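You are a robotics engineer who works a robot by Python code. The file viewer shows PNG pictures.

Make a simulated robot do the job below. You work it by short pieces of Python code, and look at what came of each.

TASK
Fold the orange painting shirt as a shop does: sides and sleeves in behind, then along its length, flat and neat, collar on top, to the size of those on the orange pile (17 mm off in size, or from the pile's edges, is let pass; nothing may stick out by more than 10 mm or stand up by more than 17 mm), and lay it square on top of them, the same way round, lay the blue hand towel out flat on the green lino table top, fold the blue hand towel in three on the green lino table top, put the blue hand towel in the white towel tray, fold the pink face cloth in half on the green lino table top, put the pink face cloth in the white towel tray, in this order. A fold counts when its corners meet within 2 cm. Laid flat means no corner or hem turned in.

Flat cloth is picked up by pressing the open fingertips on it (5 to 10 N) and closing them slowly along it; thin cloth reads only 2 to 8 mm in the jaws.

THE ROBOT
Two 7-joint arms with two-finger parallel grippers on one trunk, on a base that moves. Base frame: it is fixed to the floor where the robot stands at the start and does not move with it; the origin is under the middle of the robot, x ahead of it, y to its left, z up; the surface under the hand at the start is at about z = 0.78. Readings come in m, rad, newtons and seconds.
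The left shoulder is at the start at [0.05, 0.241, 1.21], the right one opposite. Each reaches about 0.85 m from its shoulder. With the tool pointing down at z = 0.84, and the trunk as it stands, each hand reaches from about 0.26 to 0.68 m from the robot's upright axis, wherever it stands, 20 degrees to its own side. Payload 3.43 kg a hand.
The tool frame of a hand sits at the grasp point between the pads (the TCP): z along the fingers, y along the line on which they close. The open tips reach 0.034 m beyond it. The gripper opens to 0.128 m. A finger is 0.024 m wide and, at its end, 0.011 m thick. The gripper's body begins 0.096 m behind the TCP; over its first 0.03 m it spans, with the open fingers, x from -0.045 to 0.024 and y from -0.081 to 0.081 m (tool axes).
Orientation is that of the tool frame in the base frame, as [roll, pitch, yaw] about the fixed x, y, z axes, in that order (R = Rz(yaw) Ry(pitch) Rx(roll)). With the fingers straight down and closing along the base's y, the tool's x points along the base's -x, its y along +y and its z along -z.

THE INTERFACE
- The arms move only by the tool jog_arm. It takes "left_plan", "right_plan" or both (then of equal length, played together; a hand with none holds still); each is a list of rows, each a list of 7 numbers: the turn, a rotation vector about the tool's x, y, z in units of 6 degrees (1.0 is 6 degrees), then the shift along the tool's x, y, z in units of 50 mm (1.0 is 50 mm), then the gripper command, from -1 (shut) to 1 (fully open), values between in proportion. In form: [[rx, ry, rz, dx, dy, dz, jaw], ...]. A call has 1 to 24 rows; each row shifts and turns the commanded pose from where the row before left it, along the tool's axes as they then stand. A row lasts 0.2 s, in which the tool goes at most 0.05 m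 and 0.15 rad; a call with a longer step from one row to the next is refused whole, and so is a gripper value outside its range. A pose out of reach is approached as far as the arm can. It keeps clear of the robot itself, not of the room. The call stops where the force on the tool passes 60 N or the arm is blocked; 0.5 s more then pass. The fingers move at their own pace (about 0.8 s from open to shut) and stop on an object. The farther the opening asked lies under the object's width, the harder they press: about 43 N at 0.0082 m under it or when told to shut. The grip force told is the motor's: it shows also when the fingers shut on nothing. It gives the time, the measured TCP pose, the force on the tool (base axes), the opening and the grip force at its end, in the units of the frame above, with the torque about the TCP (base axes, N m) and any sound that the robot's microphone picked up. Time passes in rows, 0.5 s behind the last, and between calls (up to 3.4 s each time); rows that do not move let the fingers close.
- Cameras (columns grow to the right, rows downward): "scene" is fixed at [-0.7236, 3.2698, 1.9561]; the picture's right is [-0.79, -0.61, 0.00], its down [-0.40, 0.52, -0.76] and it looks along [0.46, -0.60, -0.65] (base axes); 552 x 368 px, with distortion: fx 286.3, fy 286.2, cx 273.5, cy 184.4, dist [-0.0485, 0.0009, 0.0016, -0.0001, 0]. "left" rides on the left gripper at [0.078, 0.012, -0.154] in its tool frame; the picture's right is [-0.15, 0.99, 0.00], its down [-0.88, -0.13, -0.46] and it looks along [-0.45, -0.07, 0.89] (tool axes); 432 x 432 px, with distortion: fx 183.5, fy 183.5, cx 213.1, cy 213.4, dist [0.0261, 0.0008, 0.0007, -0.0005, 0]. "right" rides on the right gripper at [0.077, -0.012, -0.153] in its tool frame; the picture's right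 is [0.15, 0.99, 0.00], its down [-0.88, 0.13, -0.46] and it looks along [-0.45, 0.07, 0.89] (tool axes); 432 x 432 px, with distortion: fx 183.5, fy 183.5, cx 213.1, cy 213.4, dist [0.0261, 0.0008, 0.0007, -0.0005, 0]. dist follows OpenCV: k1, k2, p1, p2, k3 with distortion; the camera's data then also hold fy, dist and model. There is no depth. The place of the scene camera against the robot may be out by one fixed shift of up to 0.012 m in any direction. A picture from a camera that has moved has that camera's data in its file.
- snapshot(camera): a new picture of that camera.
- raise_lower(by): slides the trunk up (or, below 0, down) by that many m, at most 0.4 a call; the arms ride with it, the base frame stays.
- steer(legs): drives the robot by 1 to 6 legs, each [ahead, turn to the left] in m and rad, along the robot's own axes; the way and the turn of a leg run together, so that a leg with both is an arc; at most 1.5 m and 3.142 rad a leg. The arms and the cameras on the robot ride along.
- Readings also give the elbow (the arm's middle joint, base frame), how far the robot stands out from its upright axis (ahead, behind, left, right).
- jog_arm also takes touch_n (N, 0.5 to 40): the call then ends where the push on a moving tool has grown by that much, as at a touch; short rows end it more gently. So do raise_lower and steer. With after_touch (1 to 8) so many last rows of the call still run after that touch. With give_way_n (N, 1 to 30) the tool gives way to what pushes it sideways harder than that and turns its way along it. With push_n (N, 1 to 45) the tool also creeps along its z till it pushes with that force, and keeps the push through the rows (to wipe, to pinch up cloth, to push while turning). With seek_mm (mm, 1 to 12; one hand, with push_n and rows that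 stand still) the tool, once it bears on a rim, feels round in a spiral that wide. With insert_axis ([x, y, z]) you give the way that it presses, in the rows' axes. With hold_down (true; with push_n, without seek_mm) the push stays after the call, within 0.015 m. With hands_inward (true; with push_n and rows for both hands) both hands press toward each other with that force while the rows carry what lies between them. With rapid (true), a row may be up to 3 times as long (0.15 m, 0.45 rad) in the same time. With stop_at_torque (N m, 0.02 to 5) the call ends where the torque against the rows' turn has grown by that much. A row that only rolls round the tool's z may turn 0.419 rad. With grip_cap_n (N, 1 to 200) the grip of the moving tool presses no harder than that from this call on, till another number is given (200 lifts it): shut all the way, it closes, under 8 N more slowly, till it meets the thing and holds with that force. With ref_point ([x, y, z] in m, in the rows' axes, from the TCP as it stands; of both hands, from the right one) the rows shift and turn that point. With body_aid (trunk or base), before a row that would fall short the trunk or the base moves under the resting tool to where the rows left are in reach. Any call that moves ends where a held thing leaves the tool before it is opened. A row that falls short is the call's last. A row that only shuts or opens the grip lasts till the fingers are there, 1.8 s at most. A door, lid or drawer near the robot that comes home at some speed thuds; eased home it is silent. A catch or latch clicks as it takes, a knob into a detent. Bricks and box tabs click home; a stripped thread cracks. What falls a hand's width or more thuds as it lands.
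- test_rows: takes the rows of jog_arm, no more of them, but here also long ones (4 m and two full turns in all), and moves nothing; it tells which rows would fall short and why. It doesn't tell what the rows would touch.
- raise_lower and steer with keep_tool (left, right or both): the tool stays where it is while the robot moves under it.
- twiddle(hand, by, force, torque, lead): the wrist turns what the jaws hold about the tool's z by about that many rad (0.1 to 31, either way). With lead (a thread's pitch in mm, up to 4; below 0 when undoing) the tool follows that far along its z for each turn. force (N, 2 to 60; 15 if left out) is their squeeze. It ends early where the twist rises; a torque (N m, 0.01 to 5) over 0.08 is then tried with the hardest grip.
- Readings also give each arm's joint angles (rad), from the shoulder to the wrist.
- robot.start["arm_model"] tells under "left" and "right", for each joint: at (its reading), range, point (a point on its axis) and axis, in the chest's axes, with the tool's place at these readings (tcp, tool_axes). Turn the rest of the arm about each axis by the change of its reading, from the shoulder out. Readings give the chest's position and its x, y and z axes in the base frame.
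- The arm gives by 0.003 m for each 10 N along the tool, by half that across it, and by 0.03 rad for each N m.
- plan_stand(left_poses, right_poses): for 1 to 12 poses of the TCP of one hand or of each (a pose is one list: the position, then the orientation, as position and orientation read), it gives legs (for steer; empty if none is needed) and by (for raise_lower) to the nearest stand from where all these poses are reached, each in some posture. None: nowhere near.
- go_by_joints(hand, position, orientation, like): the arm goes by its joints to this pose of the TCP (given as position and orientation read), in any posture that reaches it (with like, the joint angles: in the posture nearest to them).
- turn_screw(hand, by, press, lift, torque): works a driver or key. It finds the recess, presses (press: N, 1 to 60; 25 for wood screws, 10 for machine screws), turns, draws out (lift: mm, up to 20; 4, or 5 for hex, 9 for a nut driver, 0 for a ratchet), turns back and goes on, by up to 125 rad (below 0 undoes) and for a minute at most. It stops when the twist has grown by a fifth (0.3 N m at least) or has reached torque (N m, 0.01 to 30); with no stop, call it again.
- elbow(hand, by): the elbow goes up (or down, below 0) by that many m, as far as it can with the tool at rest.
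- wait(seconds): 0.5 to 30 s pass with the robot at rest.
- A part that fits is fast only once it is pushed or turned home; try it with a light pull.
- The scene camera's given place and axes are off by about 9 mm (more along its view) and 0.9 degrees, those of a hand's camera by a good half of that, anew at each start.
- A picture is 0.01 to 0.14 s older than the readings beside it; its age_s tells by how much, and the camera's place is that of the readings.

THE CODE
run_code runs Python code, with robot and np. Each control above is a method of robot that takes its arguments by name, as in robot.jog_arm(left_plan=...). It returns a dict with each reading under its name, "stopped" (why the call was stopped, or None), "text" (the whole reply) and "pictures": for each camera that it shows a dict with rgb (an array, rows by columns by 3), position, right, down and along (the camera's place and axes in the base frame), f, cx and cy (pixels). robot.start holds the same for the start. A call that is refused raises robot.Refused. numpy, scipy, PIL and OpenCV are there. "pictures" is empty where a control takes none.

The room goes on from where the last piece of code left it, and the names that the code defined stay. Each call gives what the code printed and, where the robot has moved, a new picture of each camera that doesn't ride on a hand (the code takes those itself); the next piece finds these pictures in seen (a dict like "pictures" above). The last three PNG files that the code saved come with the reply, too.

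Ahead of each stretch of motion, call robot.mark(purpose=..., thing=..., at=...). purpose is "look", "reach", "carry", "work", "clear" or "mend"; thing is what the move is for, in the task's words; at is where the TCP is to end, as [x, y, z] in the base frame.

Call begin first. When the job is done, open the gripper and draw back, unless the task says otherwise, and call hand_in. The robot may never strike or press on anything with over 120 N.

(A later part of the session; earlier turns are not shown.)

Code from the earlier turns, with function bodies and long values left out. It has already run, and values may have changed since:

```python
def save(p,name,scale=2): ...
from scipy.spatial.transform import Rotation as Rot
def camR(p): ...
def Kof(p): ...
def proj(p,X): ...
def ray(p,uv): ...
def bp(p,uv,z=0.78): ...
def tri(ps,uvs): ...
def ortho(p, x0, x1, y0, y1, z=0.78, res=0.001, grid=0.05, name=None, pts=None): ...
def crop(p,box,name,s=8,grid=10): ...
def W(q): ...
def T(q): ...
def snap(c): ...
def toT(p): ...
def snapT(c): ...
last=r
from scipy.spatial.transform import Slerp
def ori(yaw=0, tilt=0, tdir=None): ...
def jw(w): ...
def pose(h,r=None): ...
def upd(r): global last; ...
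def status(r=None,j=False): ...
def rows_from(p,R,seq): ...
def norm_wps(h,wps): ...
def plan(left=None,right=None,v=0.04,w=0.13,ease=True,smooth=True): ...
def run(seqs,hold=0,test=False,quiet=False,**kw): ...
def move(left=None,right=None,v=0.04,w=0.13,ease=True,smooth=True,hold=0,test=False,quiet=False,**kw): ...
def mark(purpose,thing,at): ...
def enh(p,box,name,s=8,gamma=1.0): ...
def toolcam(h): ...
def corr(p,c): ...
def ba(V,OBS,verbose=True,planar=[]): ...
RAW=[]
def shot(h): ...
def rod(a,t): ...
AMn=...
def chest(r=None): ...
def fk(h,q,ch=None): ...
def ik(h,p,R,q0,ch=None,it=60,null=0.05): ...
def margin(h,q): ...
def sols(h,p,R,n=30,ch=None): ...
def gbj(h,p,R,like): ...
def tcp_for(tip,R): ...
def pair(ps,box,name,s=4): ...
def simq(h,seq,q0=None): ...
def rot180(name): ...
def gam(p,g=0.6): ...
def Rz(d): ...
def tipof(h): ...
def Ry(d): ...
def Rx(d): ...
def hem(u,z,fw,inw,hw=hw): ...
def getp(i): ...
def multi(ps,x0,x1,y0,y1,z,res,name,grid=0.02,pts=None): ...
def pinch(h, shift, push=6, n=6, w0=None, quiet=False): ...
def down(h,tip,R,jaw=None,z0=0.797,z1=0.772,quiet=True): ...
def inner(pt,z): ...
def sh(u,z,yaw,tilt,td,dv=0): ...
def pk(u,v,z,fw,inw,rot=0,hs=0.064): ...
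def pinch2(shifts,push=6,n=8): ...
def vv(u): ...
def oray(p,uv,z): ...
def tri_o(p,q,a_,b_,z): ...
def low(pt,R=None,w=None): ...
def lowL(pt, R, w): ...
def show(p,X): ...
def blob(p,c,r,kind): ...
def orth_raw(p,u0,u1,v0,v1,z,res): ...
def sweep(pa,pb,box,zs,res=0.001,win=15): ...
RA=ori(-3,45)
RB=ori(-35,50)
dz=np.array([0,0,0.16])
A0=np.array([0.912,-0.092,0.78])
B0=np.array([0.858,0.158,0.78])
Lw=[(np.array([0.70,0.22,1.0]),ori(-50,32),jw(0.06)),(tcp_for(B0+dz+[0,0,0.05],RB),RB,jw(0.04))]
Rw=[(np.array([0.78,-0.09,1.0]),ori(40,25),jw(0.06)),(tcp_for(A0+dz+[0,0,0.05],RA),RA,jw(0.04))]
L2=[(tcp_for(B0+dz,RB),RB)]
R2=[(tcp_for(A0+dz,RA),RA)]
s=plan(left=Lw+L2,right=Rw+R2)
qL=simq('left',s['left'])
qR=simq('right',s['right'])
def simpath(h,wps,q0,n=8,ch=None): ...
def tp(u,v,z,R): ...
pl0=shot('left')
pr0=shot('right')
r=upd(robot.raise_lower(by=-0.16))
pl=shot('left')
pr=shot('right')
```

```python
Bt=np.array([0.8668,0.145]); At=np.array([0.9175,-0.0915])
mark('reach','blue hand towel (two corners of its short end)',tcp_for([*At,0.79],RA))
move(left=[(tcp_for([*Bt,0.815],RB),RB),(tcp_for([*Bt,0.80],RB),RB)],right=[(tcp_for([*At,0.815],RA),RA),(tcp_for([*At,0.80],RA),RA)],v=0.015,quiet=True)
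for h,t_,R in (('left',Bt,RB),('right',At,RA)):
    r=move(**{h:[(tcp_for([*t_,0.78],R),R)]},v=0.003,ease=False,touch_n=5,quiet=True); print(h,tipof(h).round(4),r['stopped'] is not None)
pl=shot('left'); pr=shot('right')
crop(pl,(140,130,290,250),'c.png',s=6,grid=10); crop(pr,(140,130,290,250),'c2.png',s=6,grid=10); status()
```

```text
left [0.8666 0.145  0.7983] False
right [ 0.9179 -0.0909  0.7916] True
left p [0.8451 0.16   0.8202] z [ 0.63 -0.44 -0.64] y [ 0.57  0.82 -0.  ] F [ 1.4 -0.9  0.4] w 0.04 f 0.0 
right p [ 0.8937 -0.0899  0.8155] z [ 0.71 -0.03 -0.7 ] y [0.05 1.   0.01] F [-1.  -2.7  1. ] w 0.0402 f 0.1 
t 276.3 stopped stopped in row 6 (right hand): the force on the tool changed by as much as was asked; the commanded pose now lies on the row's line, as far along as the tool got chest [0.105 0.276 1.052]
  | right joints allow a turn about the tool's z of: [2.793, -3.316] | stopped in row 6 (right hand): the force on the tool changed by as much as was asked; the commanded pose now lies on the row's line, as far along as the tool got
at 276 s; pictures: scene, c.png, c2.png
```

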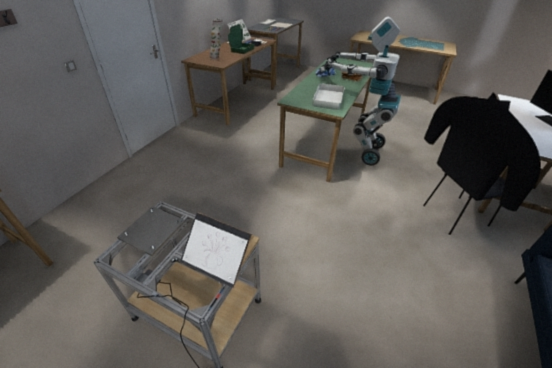

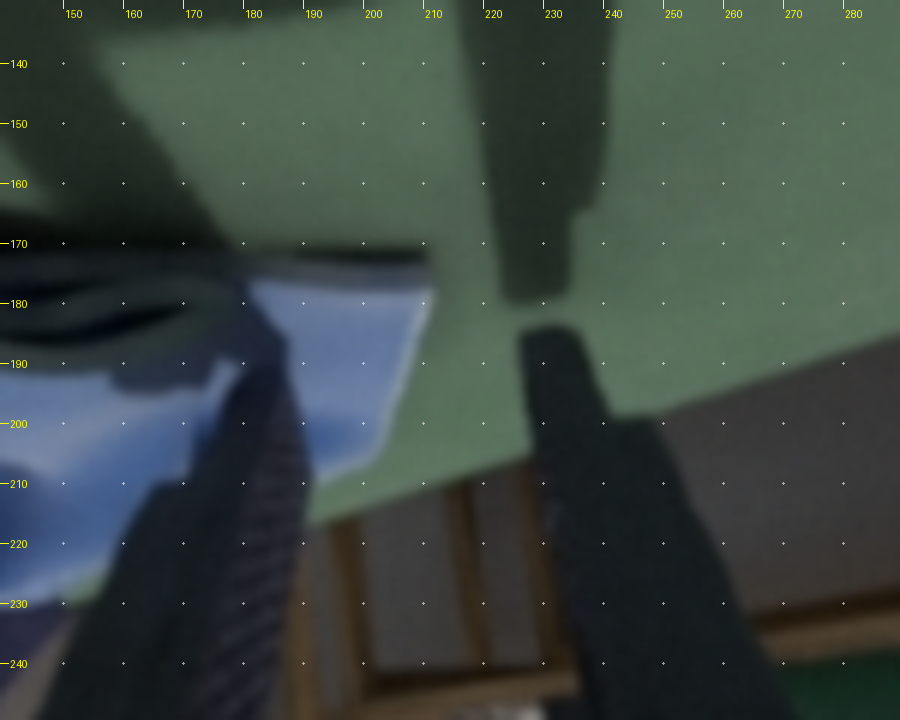

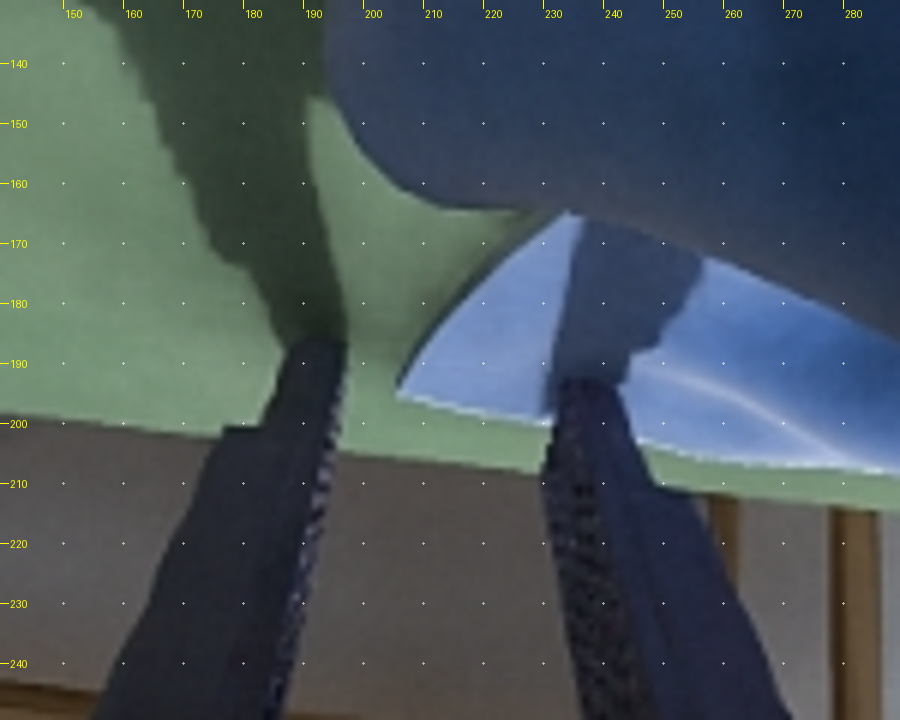

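```python
status(j=True)
t=move(left=[(tcp_for([*Bt,0.784],RB),RB)],test=True)
for yaw,tl in ((-40,50),(-35,54),(-42,53),(-38,56)):
    R=ori(yaw,tl); print(yaw,tl); t=move(left=[(tcp_for([*Bt,0.795],R),R),(tcp_for([*(Bt-0.02*R[:2,1]),0.784],R),R)],test=True)
```

```text
left p [0.8451 0.16   0.8202] z [ 0.63 -0.44 -0.64] y [ 0.57  0.82 -0.  ] F [ 1.4 -0.9  0.4] w 0.04 f 0.0 ('q', [1.396, -0.307, -1.4, 0.3, 1.346, -0.606, -0.044], 'elb', array([0.44, 0.41, 1.  ]))
right p [ 0.8937 -0.0899  0.8155] z [ 0.71 -0.03 -0.7 ] y [0.05 1.   0.01] F [-1.  -2.7  1. ] w 0.0402 f 0.1 ('q', [1.342, 0.579, -1.286, 0.745, 1.114, -0.768, 0.316], 'elb', array([ 0.43, -0.11,  1.  ]))
t 276.3 stopped stopped in row 6 (right hand): the force on the tool changed by as much as was asked; the commanded pose now lies on the row's line, as far along as the tool got chest [0.105 0.276 1.052]
  | right joints allow a turn about the tool's z of: [2.793, -3.316] | stopped in row 6 (right hand): the force on the tool changed by as much as was asked; the commanded pose now lies on the row's line, as far along as the tool got
TEST 1 left hand would fall short: row 1 (row 1: the arm would meet the robot's body; short by 0.014 m and 0.0 rad; the last pose is in reach with the trunk moved by -0.05 m; with body_aid the robot looks for a place from which the rows are in reach)
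-40 50
TEST 2 left hand would fall short: row 1 (row 1: the arm would meet the robot's body; short by 0.004 m and 0.087 rad; the last pose is in reach with the trunk moved by -0.05 m; with body_aid the robot looks for a place from which the rows are in reach)
-35 54
TEST 2 every row is in reach
-42 53
TEST 3 every row is in reach
-38 56
TEST 2 every row is in reach
at 276 s; pictures: scene
```

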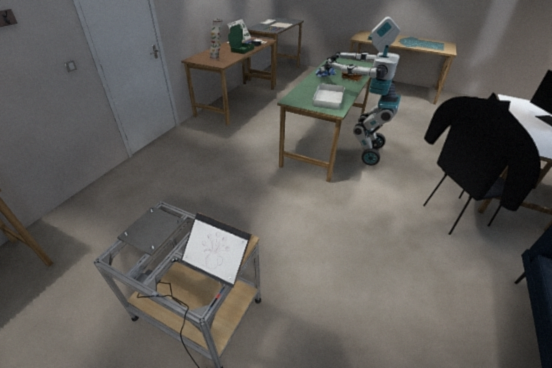

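```python
RB=ori(-42,54); Bt=np.array([0.867,0.1438])
t=move(left=[(tcp_for([*Bt,0.80],RB),RB),(tcp_for([*(Bt-0.02*RB[:2,1]+0.004*RB[:2,2]),0.784],RB),RB)],test=True)
if 'short' not in t['text']:
    move(left=[(tcp_for([*Bt,0.80],RB),RB)],quiet=True)
    r=move(left=[(tcp_for([*Bt,0.782],RB),RB)],v=0.003,ease=False,touch_n=5,quiet=True); print(tipof('left').round(4),r['stopped'] is not None)
    if r['stopped']:
        mark('work','blue hand towel (pinch up two corners)',pose('right')[0])
        pinch2({'left':-0.019*RB[:,1],'right':0.019*RA[:,1]},push=5,n=8)
    pl=shot('left'); pr=shot('right')
    crop(pl,(140,130,290,250),'c.png',s=6,grid=10); crop(pr,(140,130,290,250),'c2.png',s=6,grid=10)
```

```text
TEST 3 every row is in reach
[0.8671 0.1432 0.7928] True
left p [0.8372 0.1452 0.8125] z [ 0.6  -0.54 -0.58] y [0.67 0.74 0.  ] F [-0.1  0.6  5.6] w 0.0046 f 8.3 
right p [ 0.8983 -0.0718  0.8154] z [ 0.71 -0.03 -0.7 ] y [0.06 1.   0.01] F [-0.6 -3.8  4.7] w 0.0059 f 5.3 
t 281.4 stopped None chest [0.104 0.276 1.052]
  | left joints allow a turn about the tool's z of: [2.793, -3.316] | right joints allow a turn about the tool's z of: [2.793, -3.316]
at 281 s; pictures: scene, c.png, c2.png
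```

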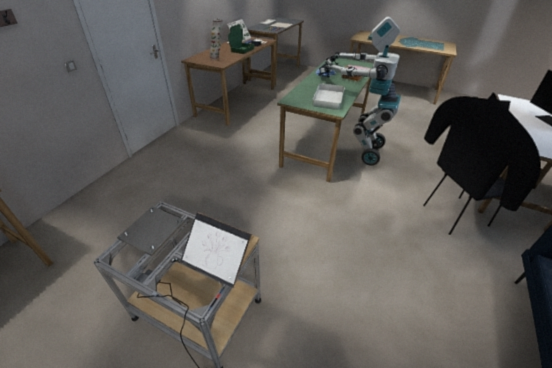

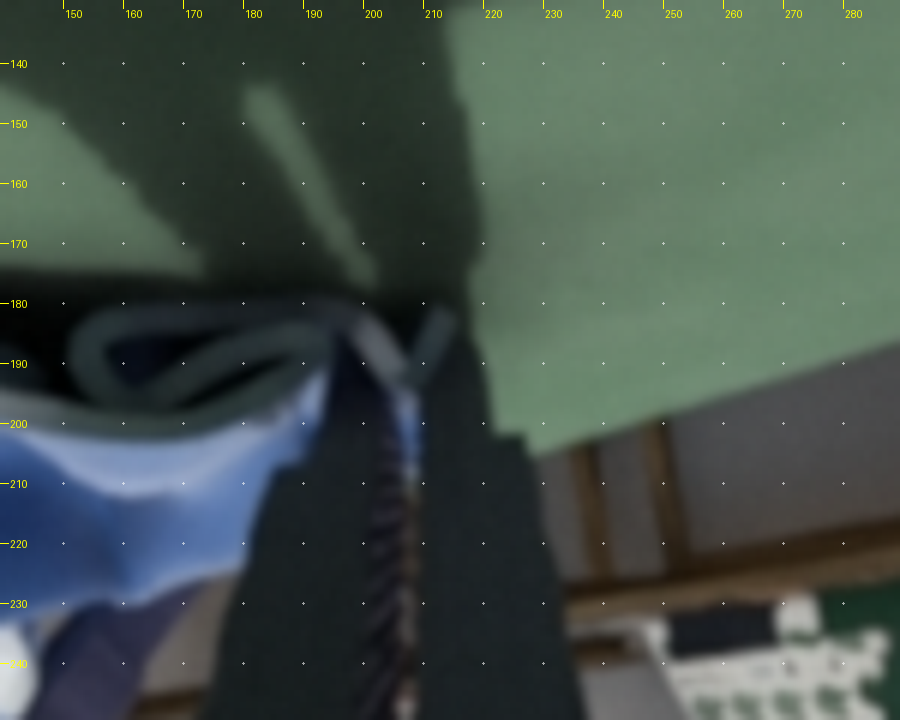

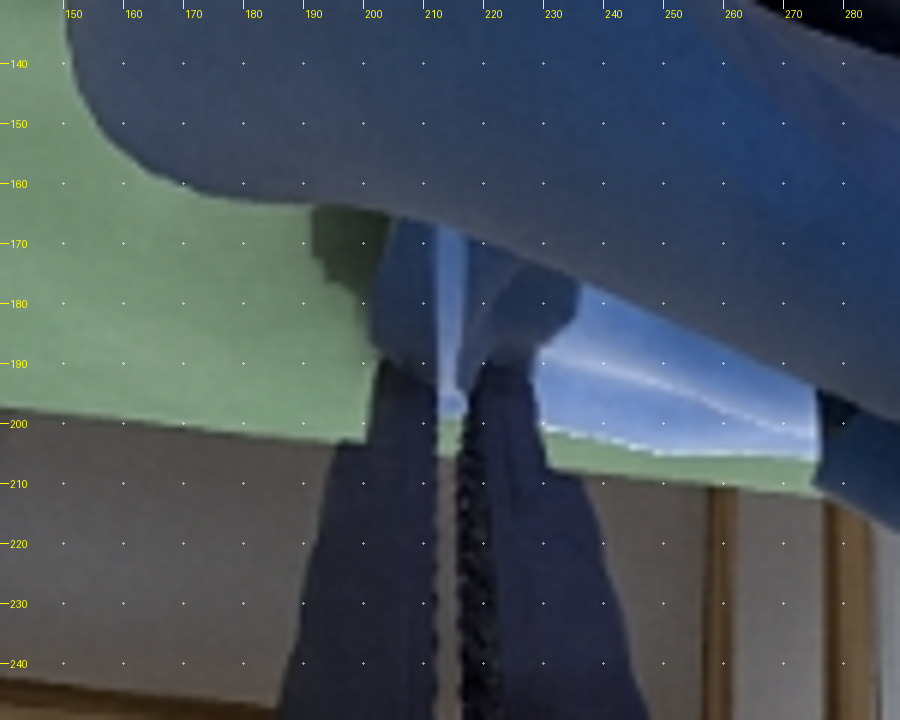

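```python
p,R=pose('left'); q,Q=pose('right')
mark('carry','blue hand towel (lift it by two corners)',q+[-0.01,0.0,0.05])
run({'left':[(p,R,-1)]*2,'right':[(q,Q,-1)]*2},quiet=False)
move(left=[(p+[0.0,0.0,0.02],R),(p+[0.0,0.005,0.05],R)],right=[(q+[-0.002,0,0.02],Q),(q+[-0.01,0.0,0.05],Q)],v=0.015)
pl=shot('left'); pr=shot('right')
save(pl,'l.png'); save(pr,'r.png')
```

```text
left p [0.8372 0.1453 0.8125] z [ 0.6  -0.54 -0.59] y [0.67 0.74 0.  ] F [-0.2  1.3  5.6] w 0.0046 f 8.3 
right p [ 0.8983 -0.0717  0.8154] z [ 0.71 -0.03 -0.7 ] y [0.06 1.   0.01] F [-1.4 -3.9  5.4] w 0.0059 f 4.8 
t 281.9 stopped None chest [0.104 0.276 1.052]
  | left joints allow a turn about the tool's z of: [2.793, -3.316] | right joints allow a turn about the tool's z of: [2.793, -3.316]
left p [0.8373 0.1496 0.8583] z [ 0.6  -0.54 -0.59] y [0.67 0.74 0.  ] F [2.1 1.4 0.4] w 0.0046 f 7.9 
right p [ 0.8888 -0.071   0.8621] z [ 0.71 -0.03 -0.7 ] y [0.06 1.   0.01] F [-0.4 -1.7 -2. ] w 0.0035 f 42.9 
t 283.4 stopped None chest [0.105 0.276 1.052]
  | left joints allow a turn about the tool's z of: [2.793, -3.142] | right joints allow a turn about the tool's z of: [2.793, -3.491]
at 284 s; pictures: scene, l.png, r.png
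```

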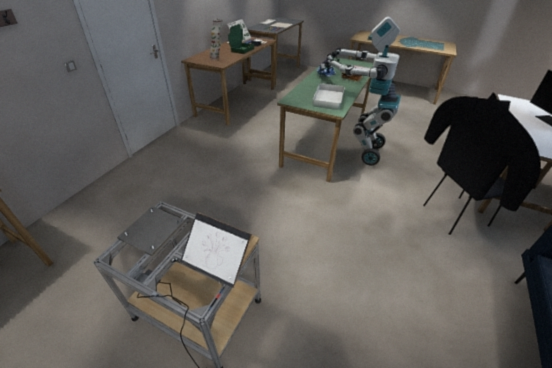

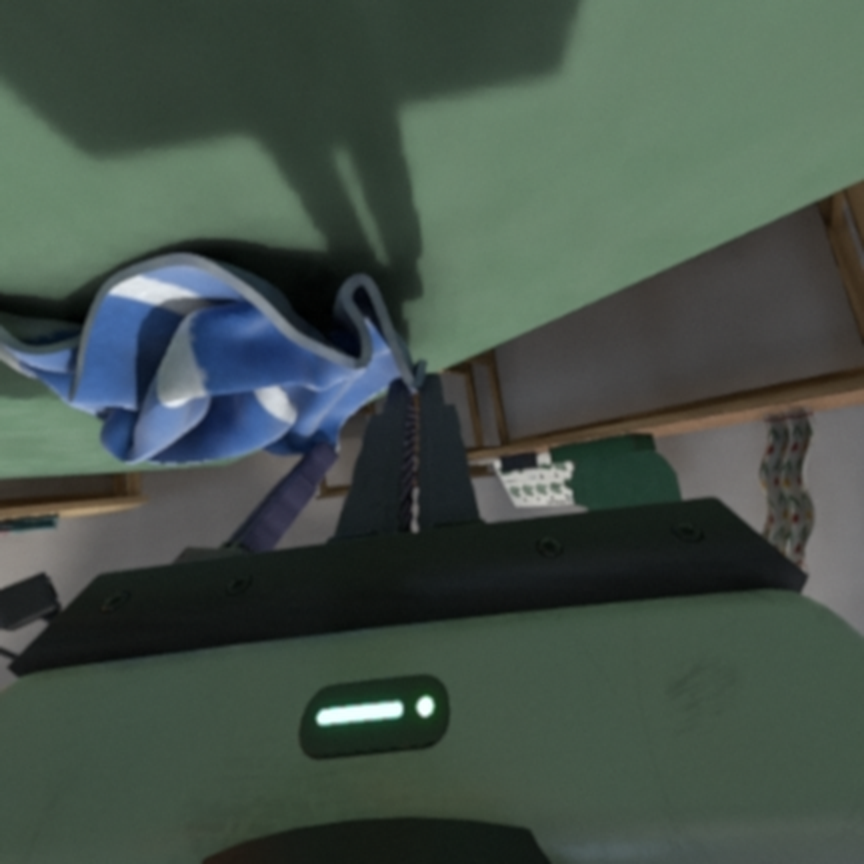

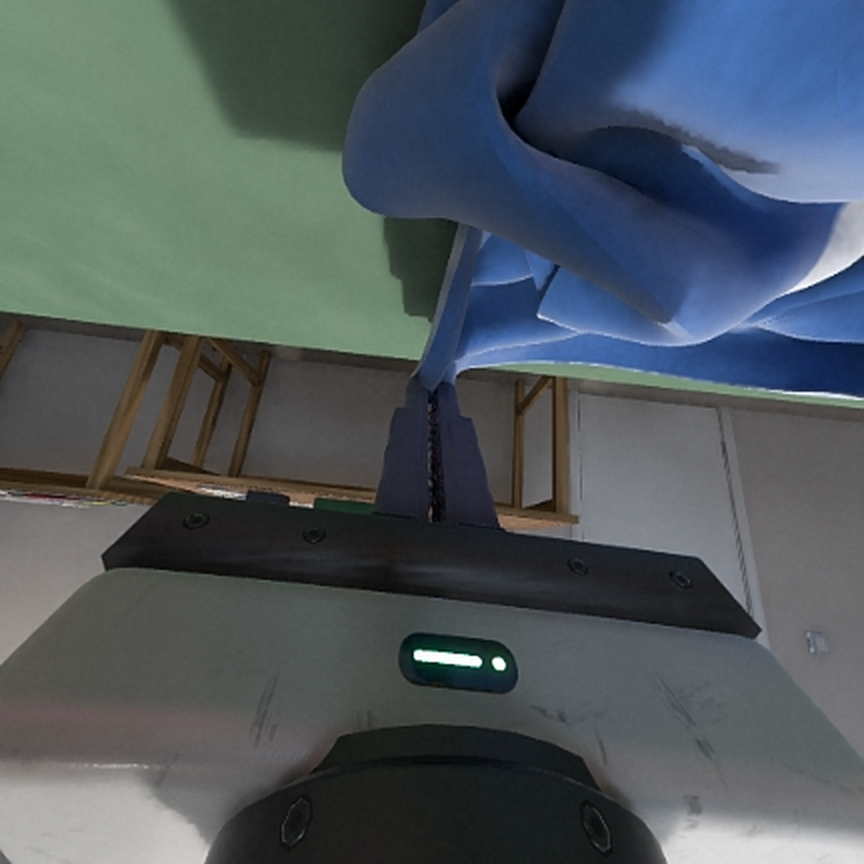

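```python
def cp(h):  # pinch point: lower camera-side corner of the tips
    p,R=pose(h); return p+0.029*R[:,2]+0.007*R[:,0]
def tc(pt,R): return np.asarray(pt,float)-0.029*R[:,2]-0.007*R[:,0]
def w_(u,v,z,R,j=None): return (tc([u,v,z],R),R) if j is None else (tc([u,v,z],R),R,j)
mark('carry','blue hand towel (let it hang open)',tc([0.86,0.165,1.31],ori(45,80)))
r=upd(robot.raise_lower(by=0.16)); status(r); print(cp('left'),cp('right'))
Lw=[w_(0.85,0.235,1.16,ori(-48,66)),w_(0.86,0.415,1.31,ori(-50,78))]
Rw=[w_(0.87,-0.01,1.16,ori(20,64)),w_(0.86,0.165,1.31,ori(48,78))]
t=move(left=Lw,right=Rw,test=True)
if 'short' not in t['text'] and min(last['left_gripper_width'],last['right_gripper_width'])>0.0015:
    move(left=Lw,right=Rw,v=0.028)
    pl=shot('left'); pr=shot('right'); ps=snapT('scene')
    save(pl,'l.png'); save(pr,'r.png'); crop(ps,(290,20,400,120),'s.png',s=8,grid=20)
```

```text
left p [0.837  0.1493 1.0173] z [ 0.6  -0.54 -0.59] y [ 0.67  0.74 -0.  ] F [ 1.   0.4 -1.1] w 0.0046 f 8.2 
right p [ 0.8891 -0.0707  1.0207] z [ 0.71 -0.03 -0.7 ] y [0.06 1.   0.01] F [ 0.5 -0.8 -2.2] w 0.0035 f 43.0 
t 286.2 stopped None chest [0.105 0.276 1.212]
[0.85133119 0.13645441 0.99452398] [ 0.90475277 -0.07137905  0.99530224]
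TEST 12 every row is in reach
left p [0.8427 0.4353 1.3241] z [ 0.63 -0.75 -0.2 ] y [ 0.77  0.64 -0.  ] F [ 0.7 -0.6 -0.1] w 0.0044 f 8.0 
right p [0.8408 0.1451 1.3237] z [ 0.65  0.73 -0.21] y [-0.75  0.67 -0.  ] F [-3.8 -1.4 -6.1] w 0.0032 f 43.0 
t 290.6 stopped None chest [0.105 0.276 1.212]
  | left joints allow a turn about the tool's z of: [2.269, -3.84] | right joints allow a turn about the tool's z of: [3.665, -2.443]
at 292 s; pictures: scene, l.png, r.png, s.png
```

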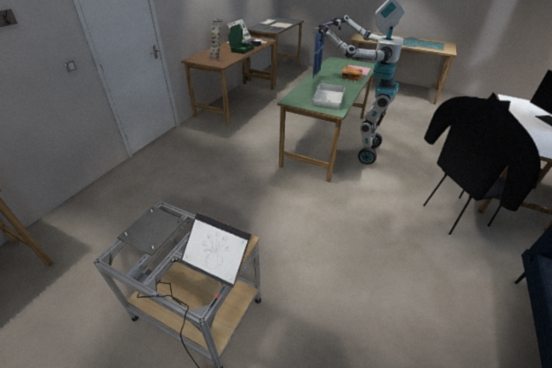

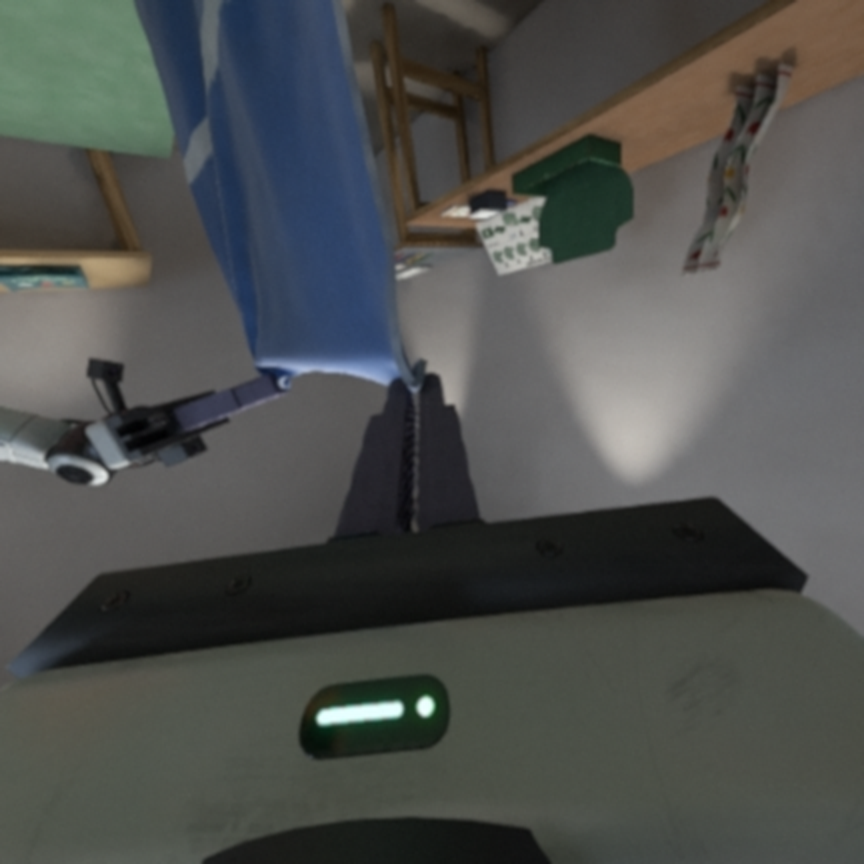

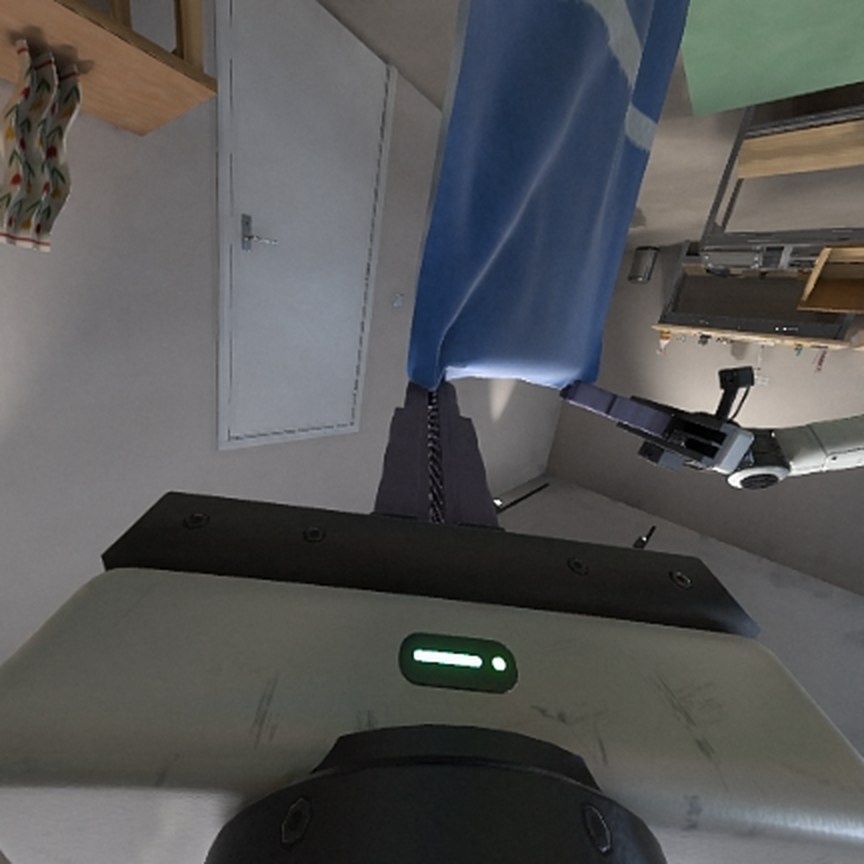

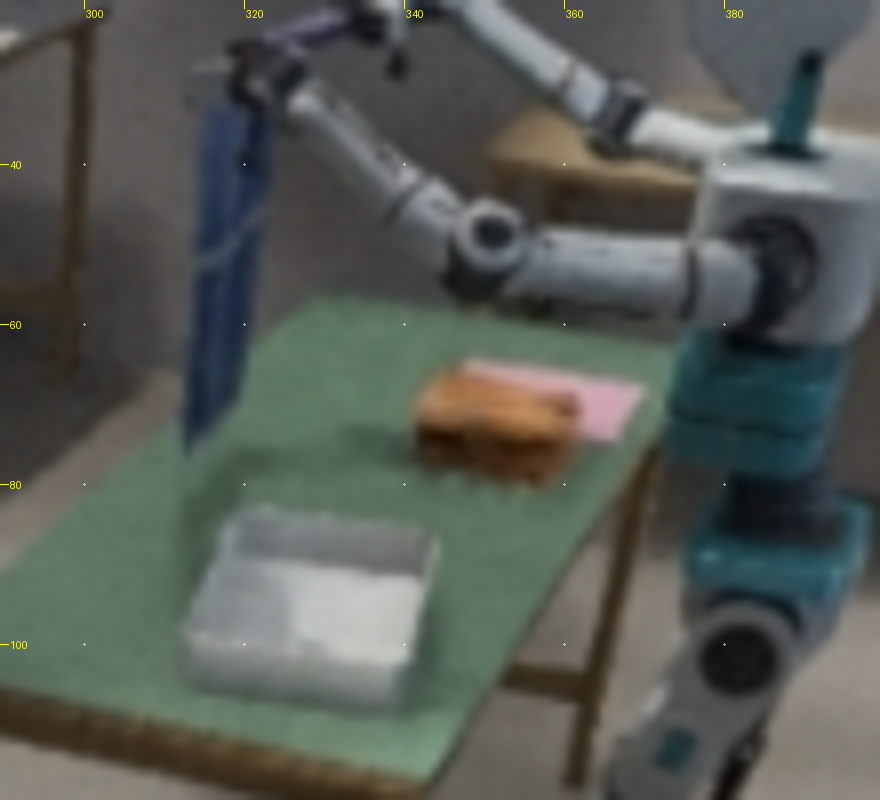

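```python
for nm,X in [('Lgrip',cp('left')),('Rgrip',cp('right')),('tray',[0.72,0.53,0.86]),('tray2',[0.47,0.49,0.86])]+[('Lb %.2f'%z,[0.87,0.43,z]) for z in (0.78,0.82,0.86,0.9,1.1)]+[('Rb %.2f'%z,[0.86,0.15,z]) for z in (0.78,0.82,0.86,0.9,1.1)]:
    print(nm,proj(ps,np.array(X)).round(1))
def onplane(p,px,ax,val):
    o=p['position']; d=bp(p,px,0.0)[0]-o
    return o+d*(val-o[ax])/d[ax]
print('stripe R cam',[onplane(pr,px,0,0.865).round(3) for px in [(323,62),(321,76),(300,2)]])
print('stripe L cam',[onplane(pl,px,0,0.865).round(3) for px in [(94,78),(96,92),(106,2)]])
crop(ps,(300,30,345,95),'s.png',s=14,grid=10)
```

```text
Lgrip [[321.7  30.1]]
Rgrip [[330.1  25.4]]
tray [[326.1  81.5]]
tray2 [[351.   84.7]]
Lb 0.78 [[315.3  83.3]]
Lb 0.82 [[315.6  79.7]]
Lb 0.86 [[316.  76.]]
Lb 0.90 [[316.3  72.2]]
Lb 1.10 [[318.1  52.7]]
Rb 0.78 [[325.   75.4]]
Rb 0.82 [[325.3  72. ]]
Rb 0.86 [[325.7  68.4]]
Rb 0.90 [[326.1  64.9]]
Rb 1.10 [[328.2  46.3]]
stripe R cam [array([0.865, 0.425, 1.074]), array([0.865, 0.436, 1.091]), array([0.865, 0.277, 1.079])]
stripe L cam [array([0.865, 0.056, 1.07 ]), array([0.865, 0.037, 1.091]), array([0.865, 0.242, 1.054])]
at 292 s; pictures: s.png
```

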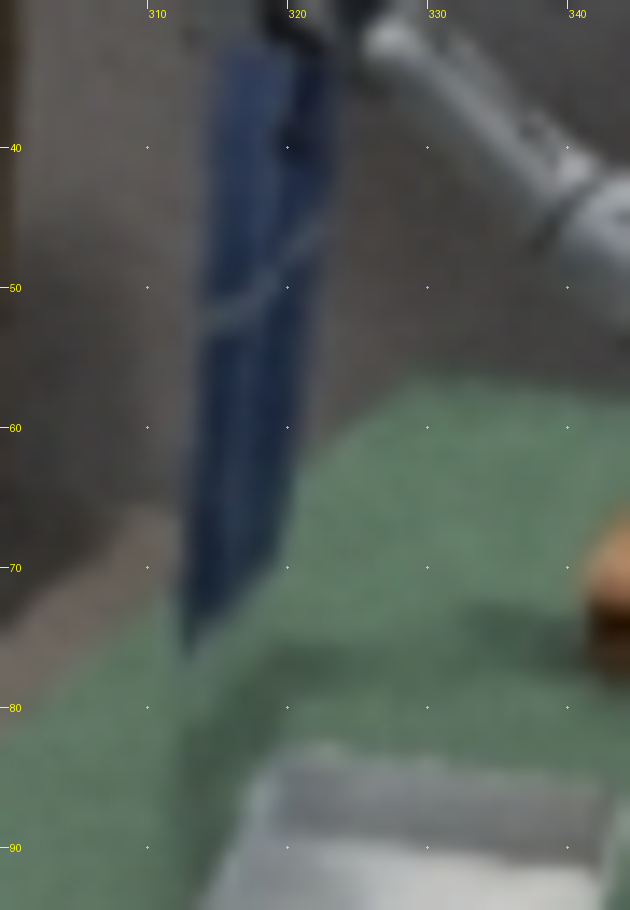

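```python
def lay(u,z,yl,tl,yr,tr,hs=0.128,vc=0.29): return w_(u,vc+hs,z,ori(yl,tl)),w_(u,vc-hs,z,ori(yr,tr))
K=[lay(0.872,1.285,-50,77,49,77),lay(0.85,1.25,-53,74,54,74),lay(0.80,1.205,-59,68,64,67),lay(0.62,1.025,-78,46,110,44),lay(0.47,0.877,-91,30,150,30),lay(0.40,0.81,-96,23,166,26),lay(0.375,0.794,-97,22,168,25)]
Lw=[k[0] for k in K]; Rw=[k[1] for k in K]
s=plan(left=Lw,right=Rw,v=0.036,w=0.135); print(len(s['left']),simq('left',s['left']),simq('right',s['right']))
t=run(s,test=True)
if 'short' not in t['text']:
    mark('work','blue hand towel (lay it out flat)',Rw[-1][0])
    run(s)
    pl=shot('left'); pr=shot('right'); ps=snapT('scene')
    save(pl,'l.png'); save(pr,'r.png'); crop(ps,(290,20,400,120),'s.png',s=8,grid=20)
```

```text
21 (array([ 0.72,  1.05, -1.32,  2.28,  1.14, -1.13, -0.56]), np.float64(0.0), np.float64(0.23), array([0.26, 0.78, 1.09])) (array([ 1.09,  0.69, -1.6 ,  1.94,  1.54, -1.44, -1.68]), np.float64(0.0), np.float64(0.34), array([ 0.39, -0.14,  1.1 ]))
TEST 21 every row is in reach
left p [0.3774 0.4231 0.8231] z [-0.04 -0.38 -0.92] y [ 0.99 -0.12  0.01] F [ 3.8 -5.7  2.2] w 0.0043 f 7.1 
right p [0.381  0.1633 0.8248] z [-0.42  0.1  -0.9 ] y [-0.21 -0.98 -0.01] F [1.5 3.4 3.8] w 0.0031 f 42.9 
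t 297.9 stopped None chest [0.105 0.276 1.212]
  | left joints allow a turn about the tool's z of: [2.443, -3.665] | right joints allow a turn about the tool's z of: [4.712, -1.222]
at 298 s; pictures: scene, l.png, r.png, s.png
```

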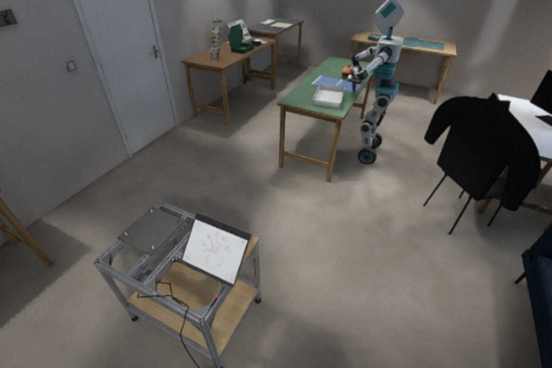

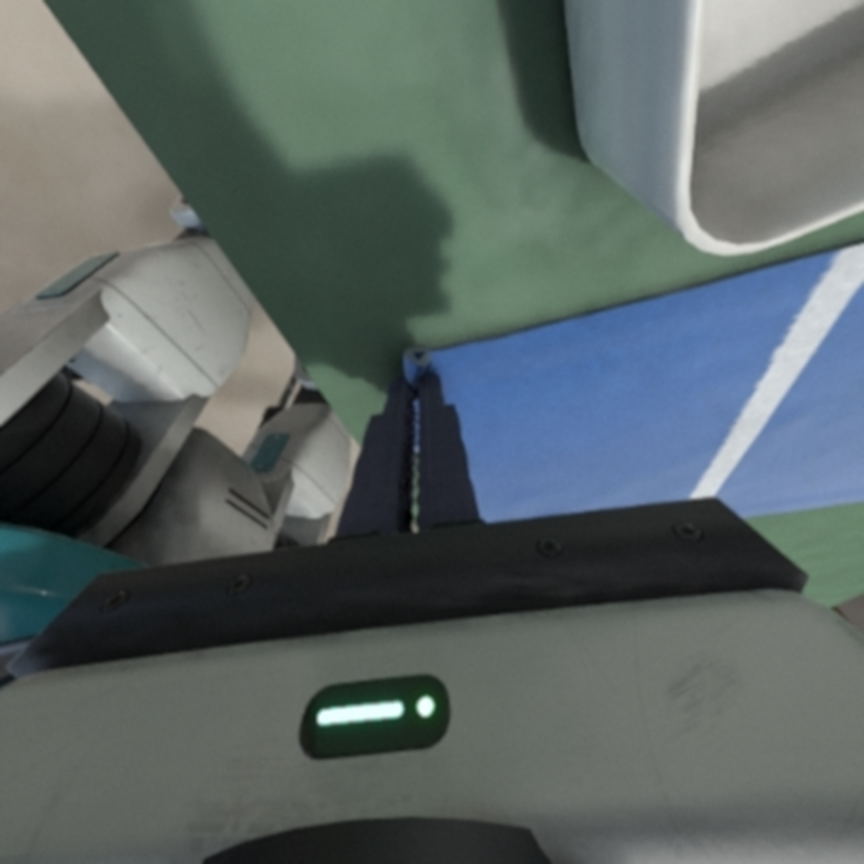

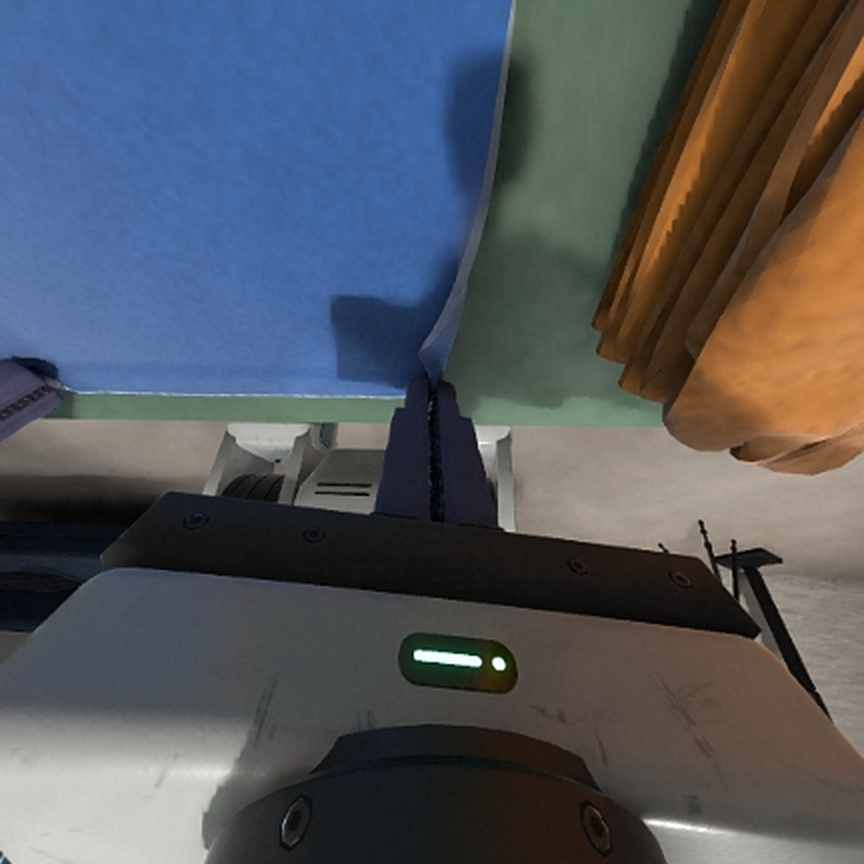

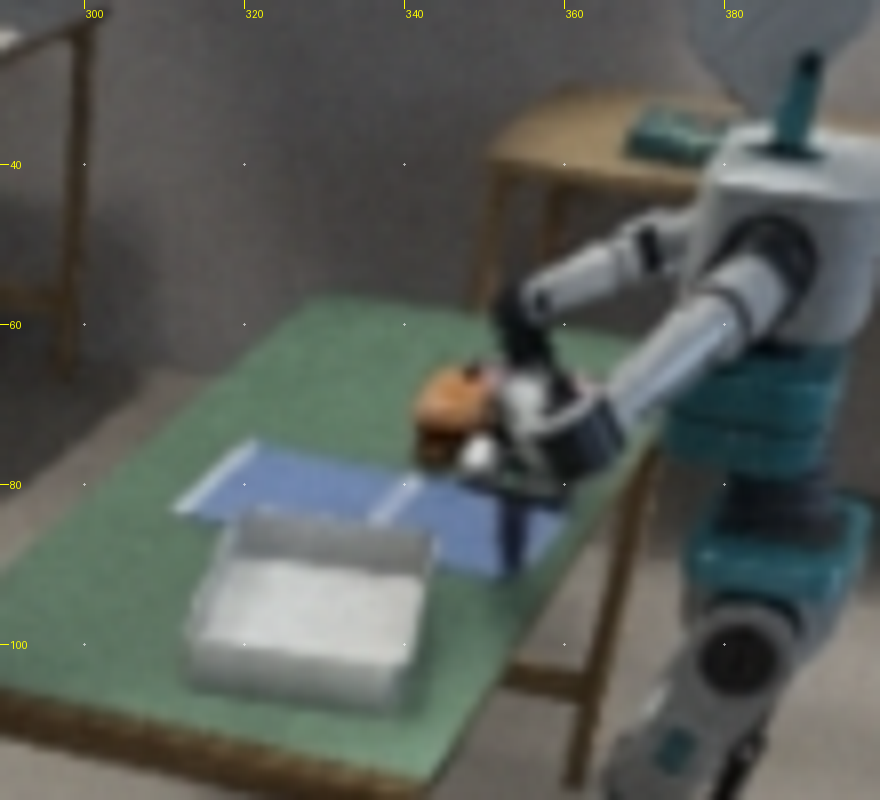

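```python
crop(pl,(180,155,250,215),'c.png',s=12,grid=10); crop(pr,(180,140,260,215),'c2.png',s=12,grid=10)
for h in ('left','right'):
    p,R=pose(h); t_=tipof(h); print(h,t_.round(4),'lowest',(t_[2]-0.012*abs(R[2,0])-0.011*abs(R[2,1])).round(4))
```

```text
left [0.376  0.4102 0.7917] lowest 0.787
right [0.3668 0.1667 0.7941] lowest 0.7888
at 298 s; pictures: c.png, c2.png
```

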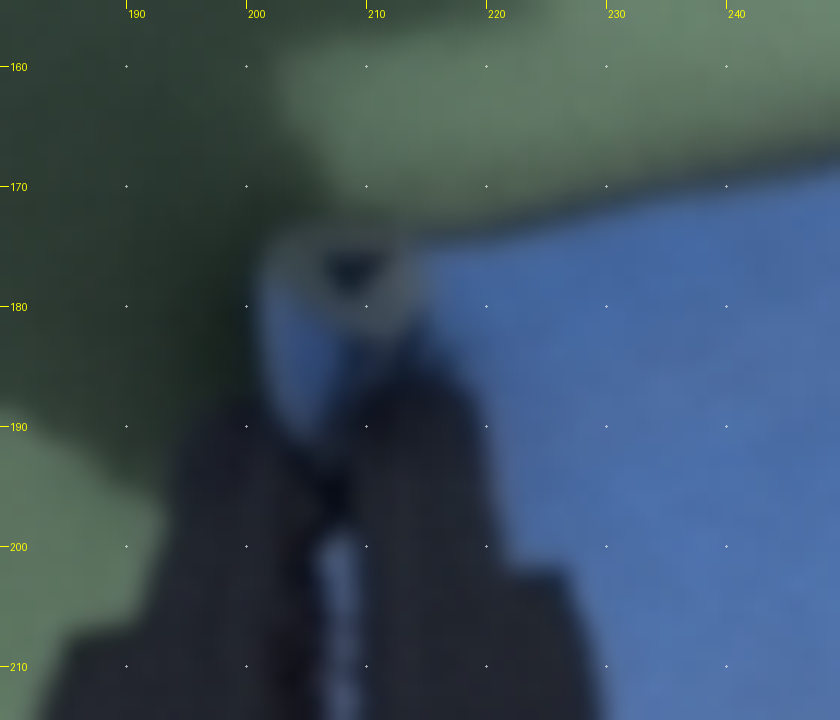

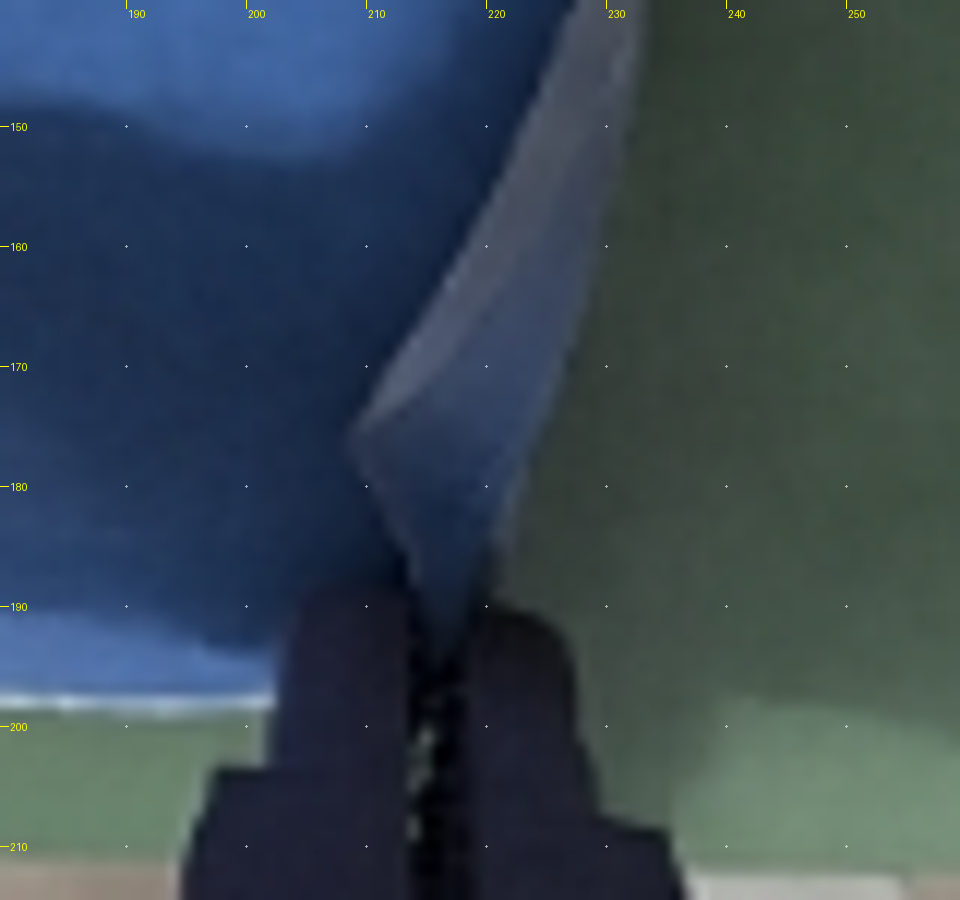

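```python
p,R=pose('left'); q,Q=pose('right')
mark('clear','blue hand towel',q+[0,0,0.003])
run({'left':[(p+[0,0,0.001],R,jw(0.025)),(p+[0,0,0.002],R,jw(0.05)),(p+[0,0,0.002],R,jw(0.05))],'right':[(q+[0,0,0.001],Q,jw(0.025)),(q+[0,0,0.002],Q,jw(0.05)),(q+[0,0,0.002],Q,jw(0.05))]})
pl=shot('left'); pr=shot('right')
crop(pl,(150,130,290,240),'c.png',s=7,grid=10); crop(pr,(150,110,290,240),'c2.png',s=7,grid=10)
```

```text
left p [0.3766 0.4255 0.8244] z [-0.04 -0.37 -0.93] y [ 0.99 -0.12  0.  ] F [2.4 0.2 0.3] w 0.0503 f 0.1 
right p [0.3803 0.1605 0.8255] z [-0.41  0.09 -0.91] y [-0.21 -0.98 -0.  ] F [-0.9  1.4  0. ] w 0.0501 f 0.0 
t 300.2 stopped None chest [0.105 0.276 1.212]
  | left joints allow a turn about the tool's z of: [2.443, -3.665] | right joints allow a turn about the tool's z of: [4.712, -1.222]
at 300 s; pictures: scene, c.png, c2.png
```

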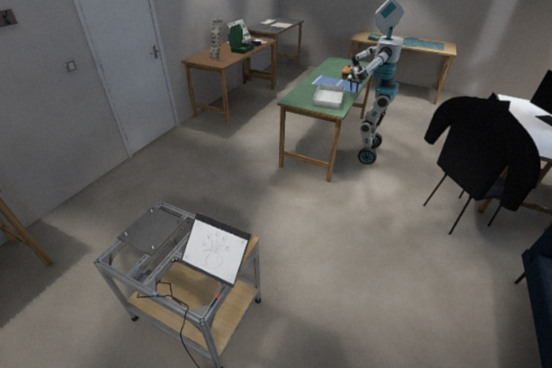

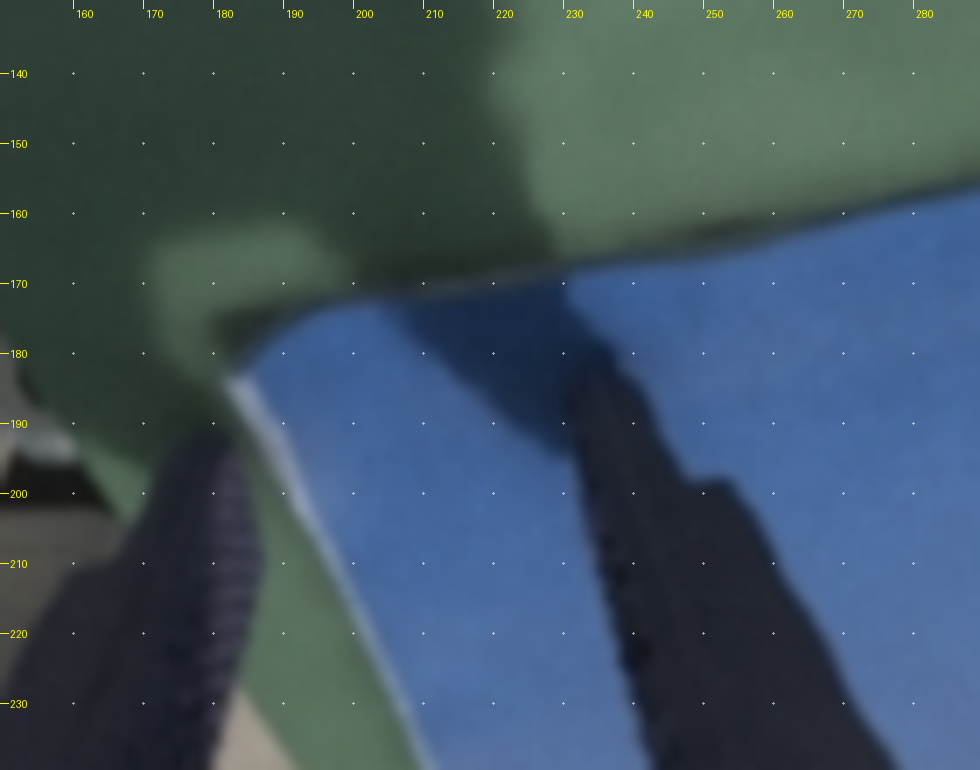

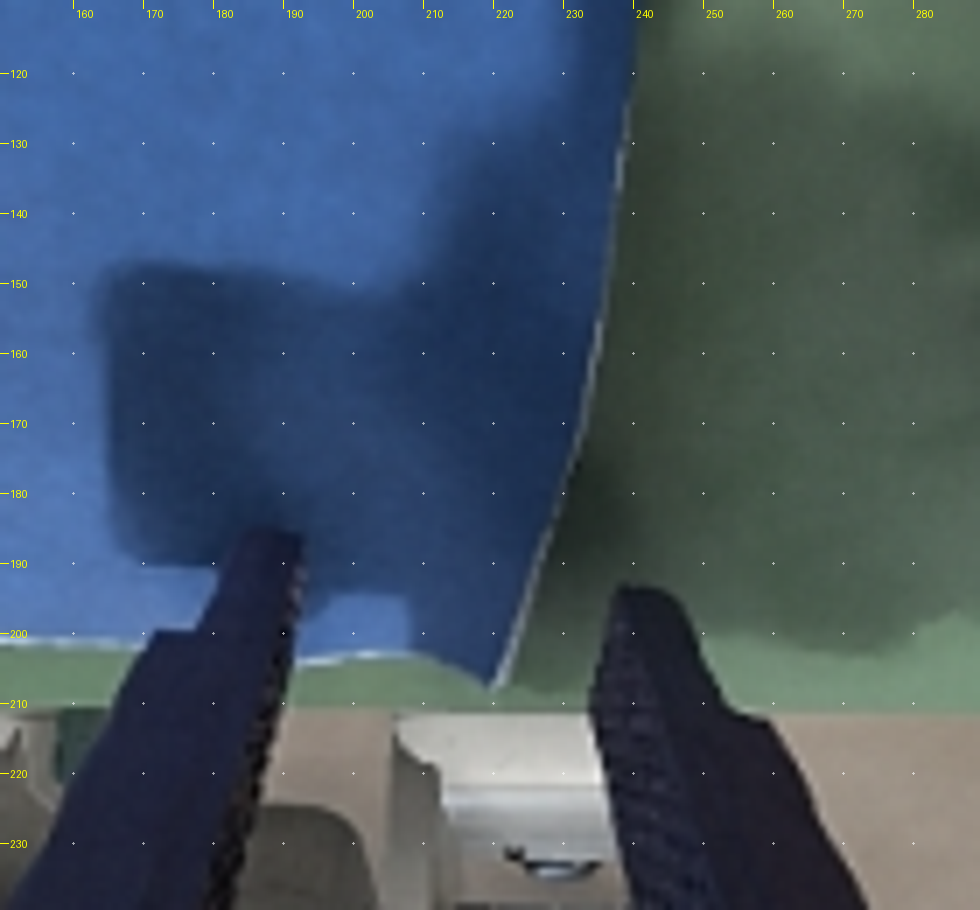

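```python
p,R=pose('left'); q,Q=pose('right')
mark('reach','blue hand towel (far corners)',[0.62,0.20,1.04])
Lw=[(p+[0.005,0,0.04],R),(np.array([0.47,0.44,0.96]),ori(-90,18)),(np.array([0.63,0.41,1.03]),ori(-80,14))]
Rw=[(q+[0.005,0.005,0.04],Q),(np.array([0.47,0.18,0.96]),ori(135,18)),(np.array([0.62,0.21,1.05]),ori(85,12))]
t=move(left=Lw,right=Rw,test=True)
if 'short' not in t['text']:
    move(left=Lw,right=Rw)
    pl=shot('left'); pr=shot('right')
    save(pr,'r.png')
    ortho(pr,0.30,0.92,0.05,0.52,z=0.784,res=0.0006,grid=0.05,name='o1.png'); ortho(pl,0.30,0.92,0.05,0.52,z=0.784,res=0.0006,grid=0.05,name='o2.png'); print(len(RAW))
```

```text
TEST 14 every row is in reach
left p [0.6299 0.4092 1.0304] z [ 0.04 -0.24 -0.97] y [ 0.99  0.17 -0.  ] F [ 3.  -0.7  0.3] w 0.0503 f 0.0 
right p [0.62   0.2111 1.0501] z [ 0.02  0.2  -0.98] y [-1.    0.09  0.  ] F [ 0.8 -1.1  0.6] w 0.0501 f 0.1 
t 303.5 stopped None chest [0.105 0.276 1.211]
  | left joints allow a turn about the tool's z of: [2.443, -3.491] | right joints allow a turn about the tool's z of: [3.491, -2.443]
168
at 303 s; pictures: scene, r.png, o1.png, o2.png
```

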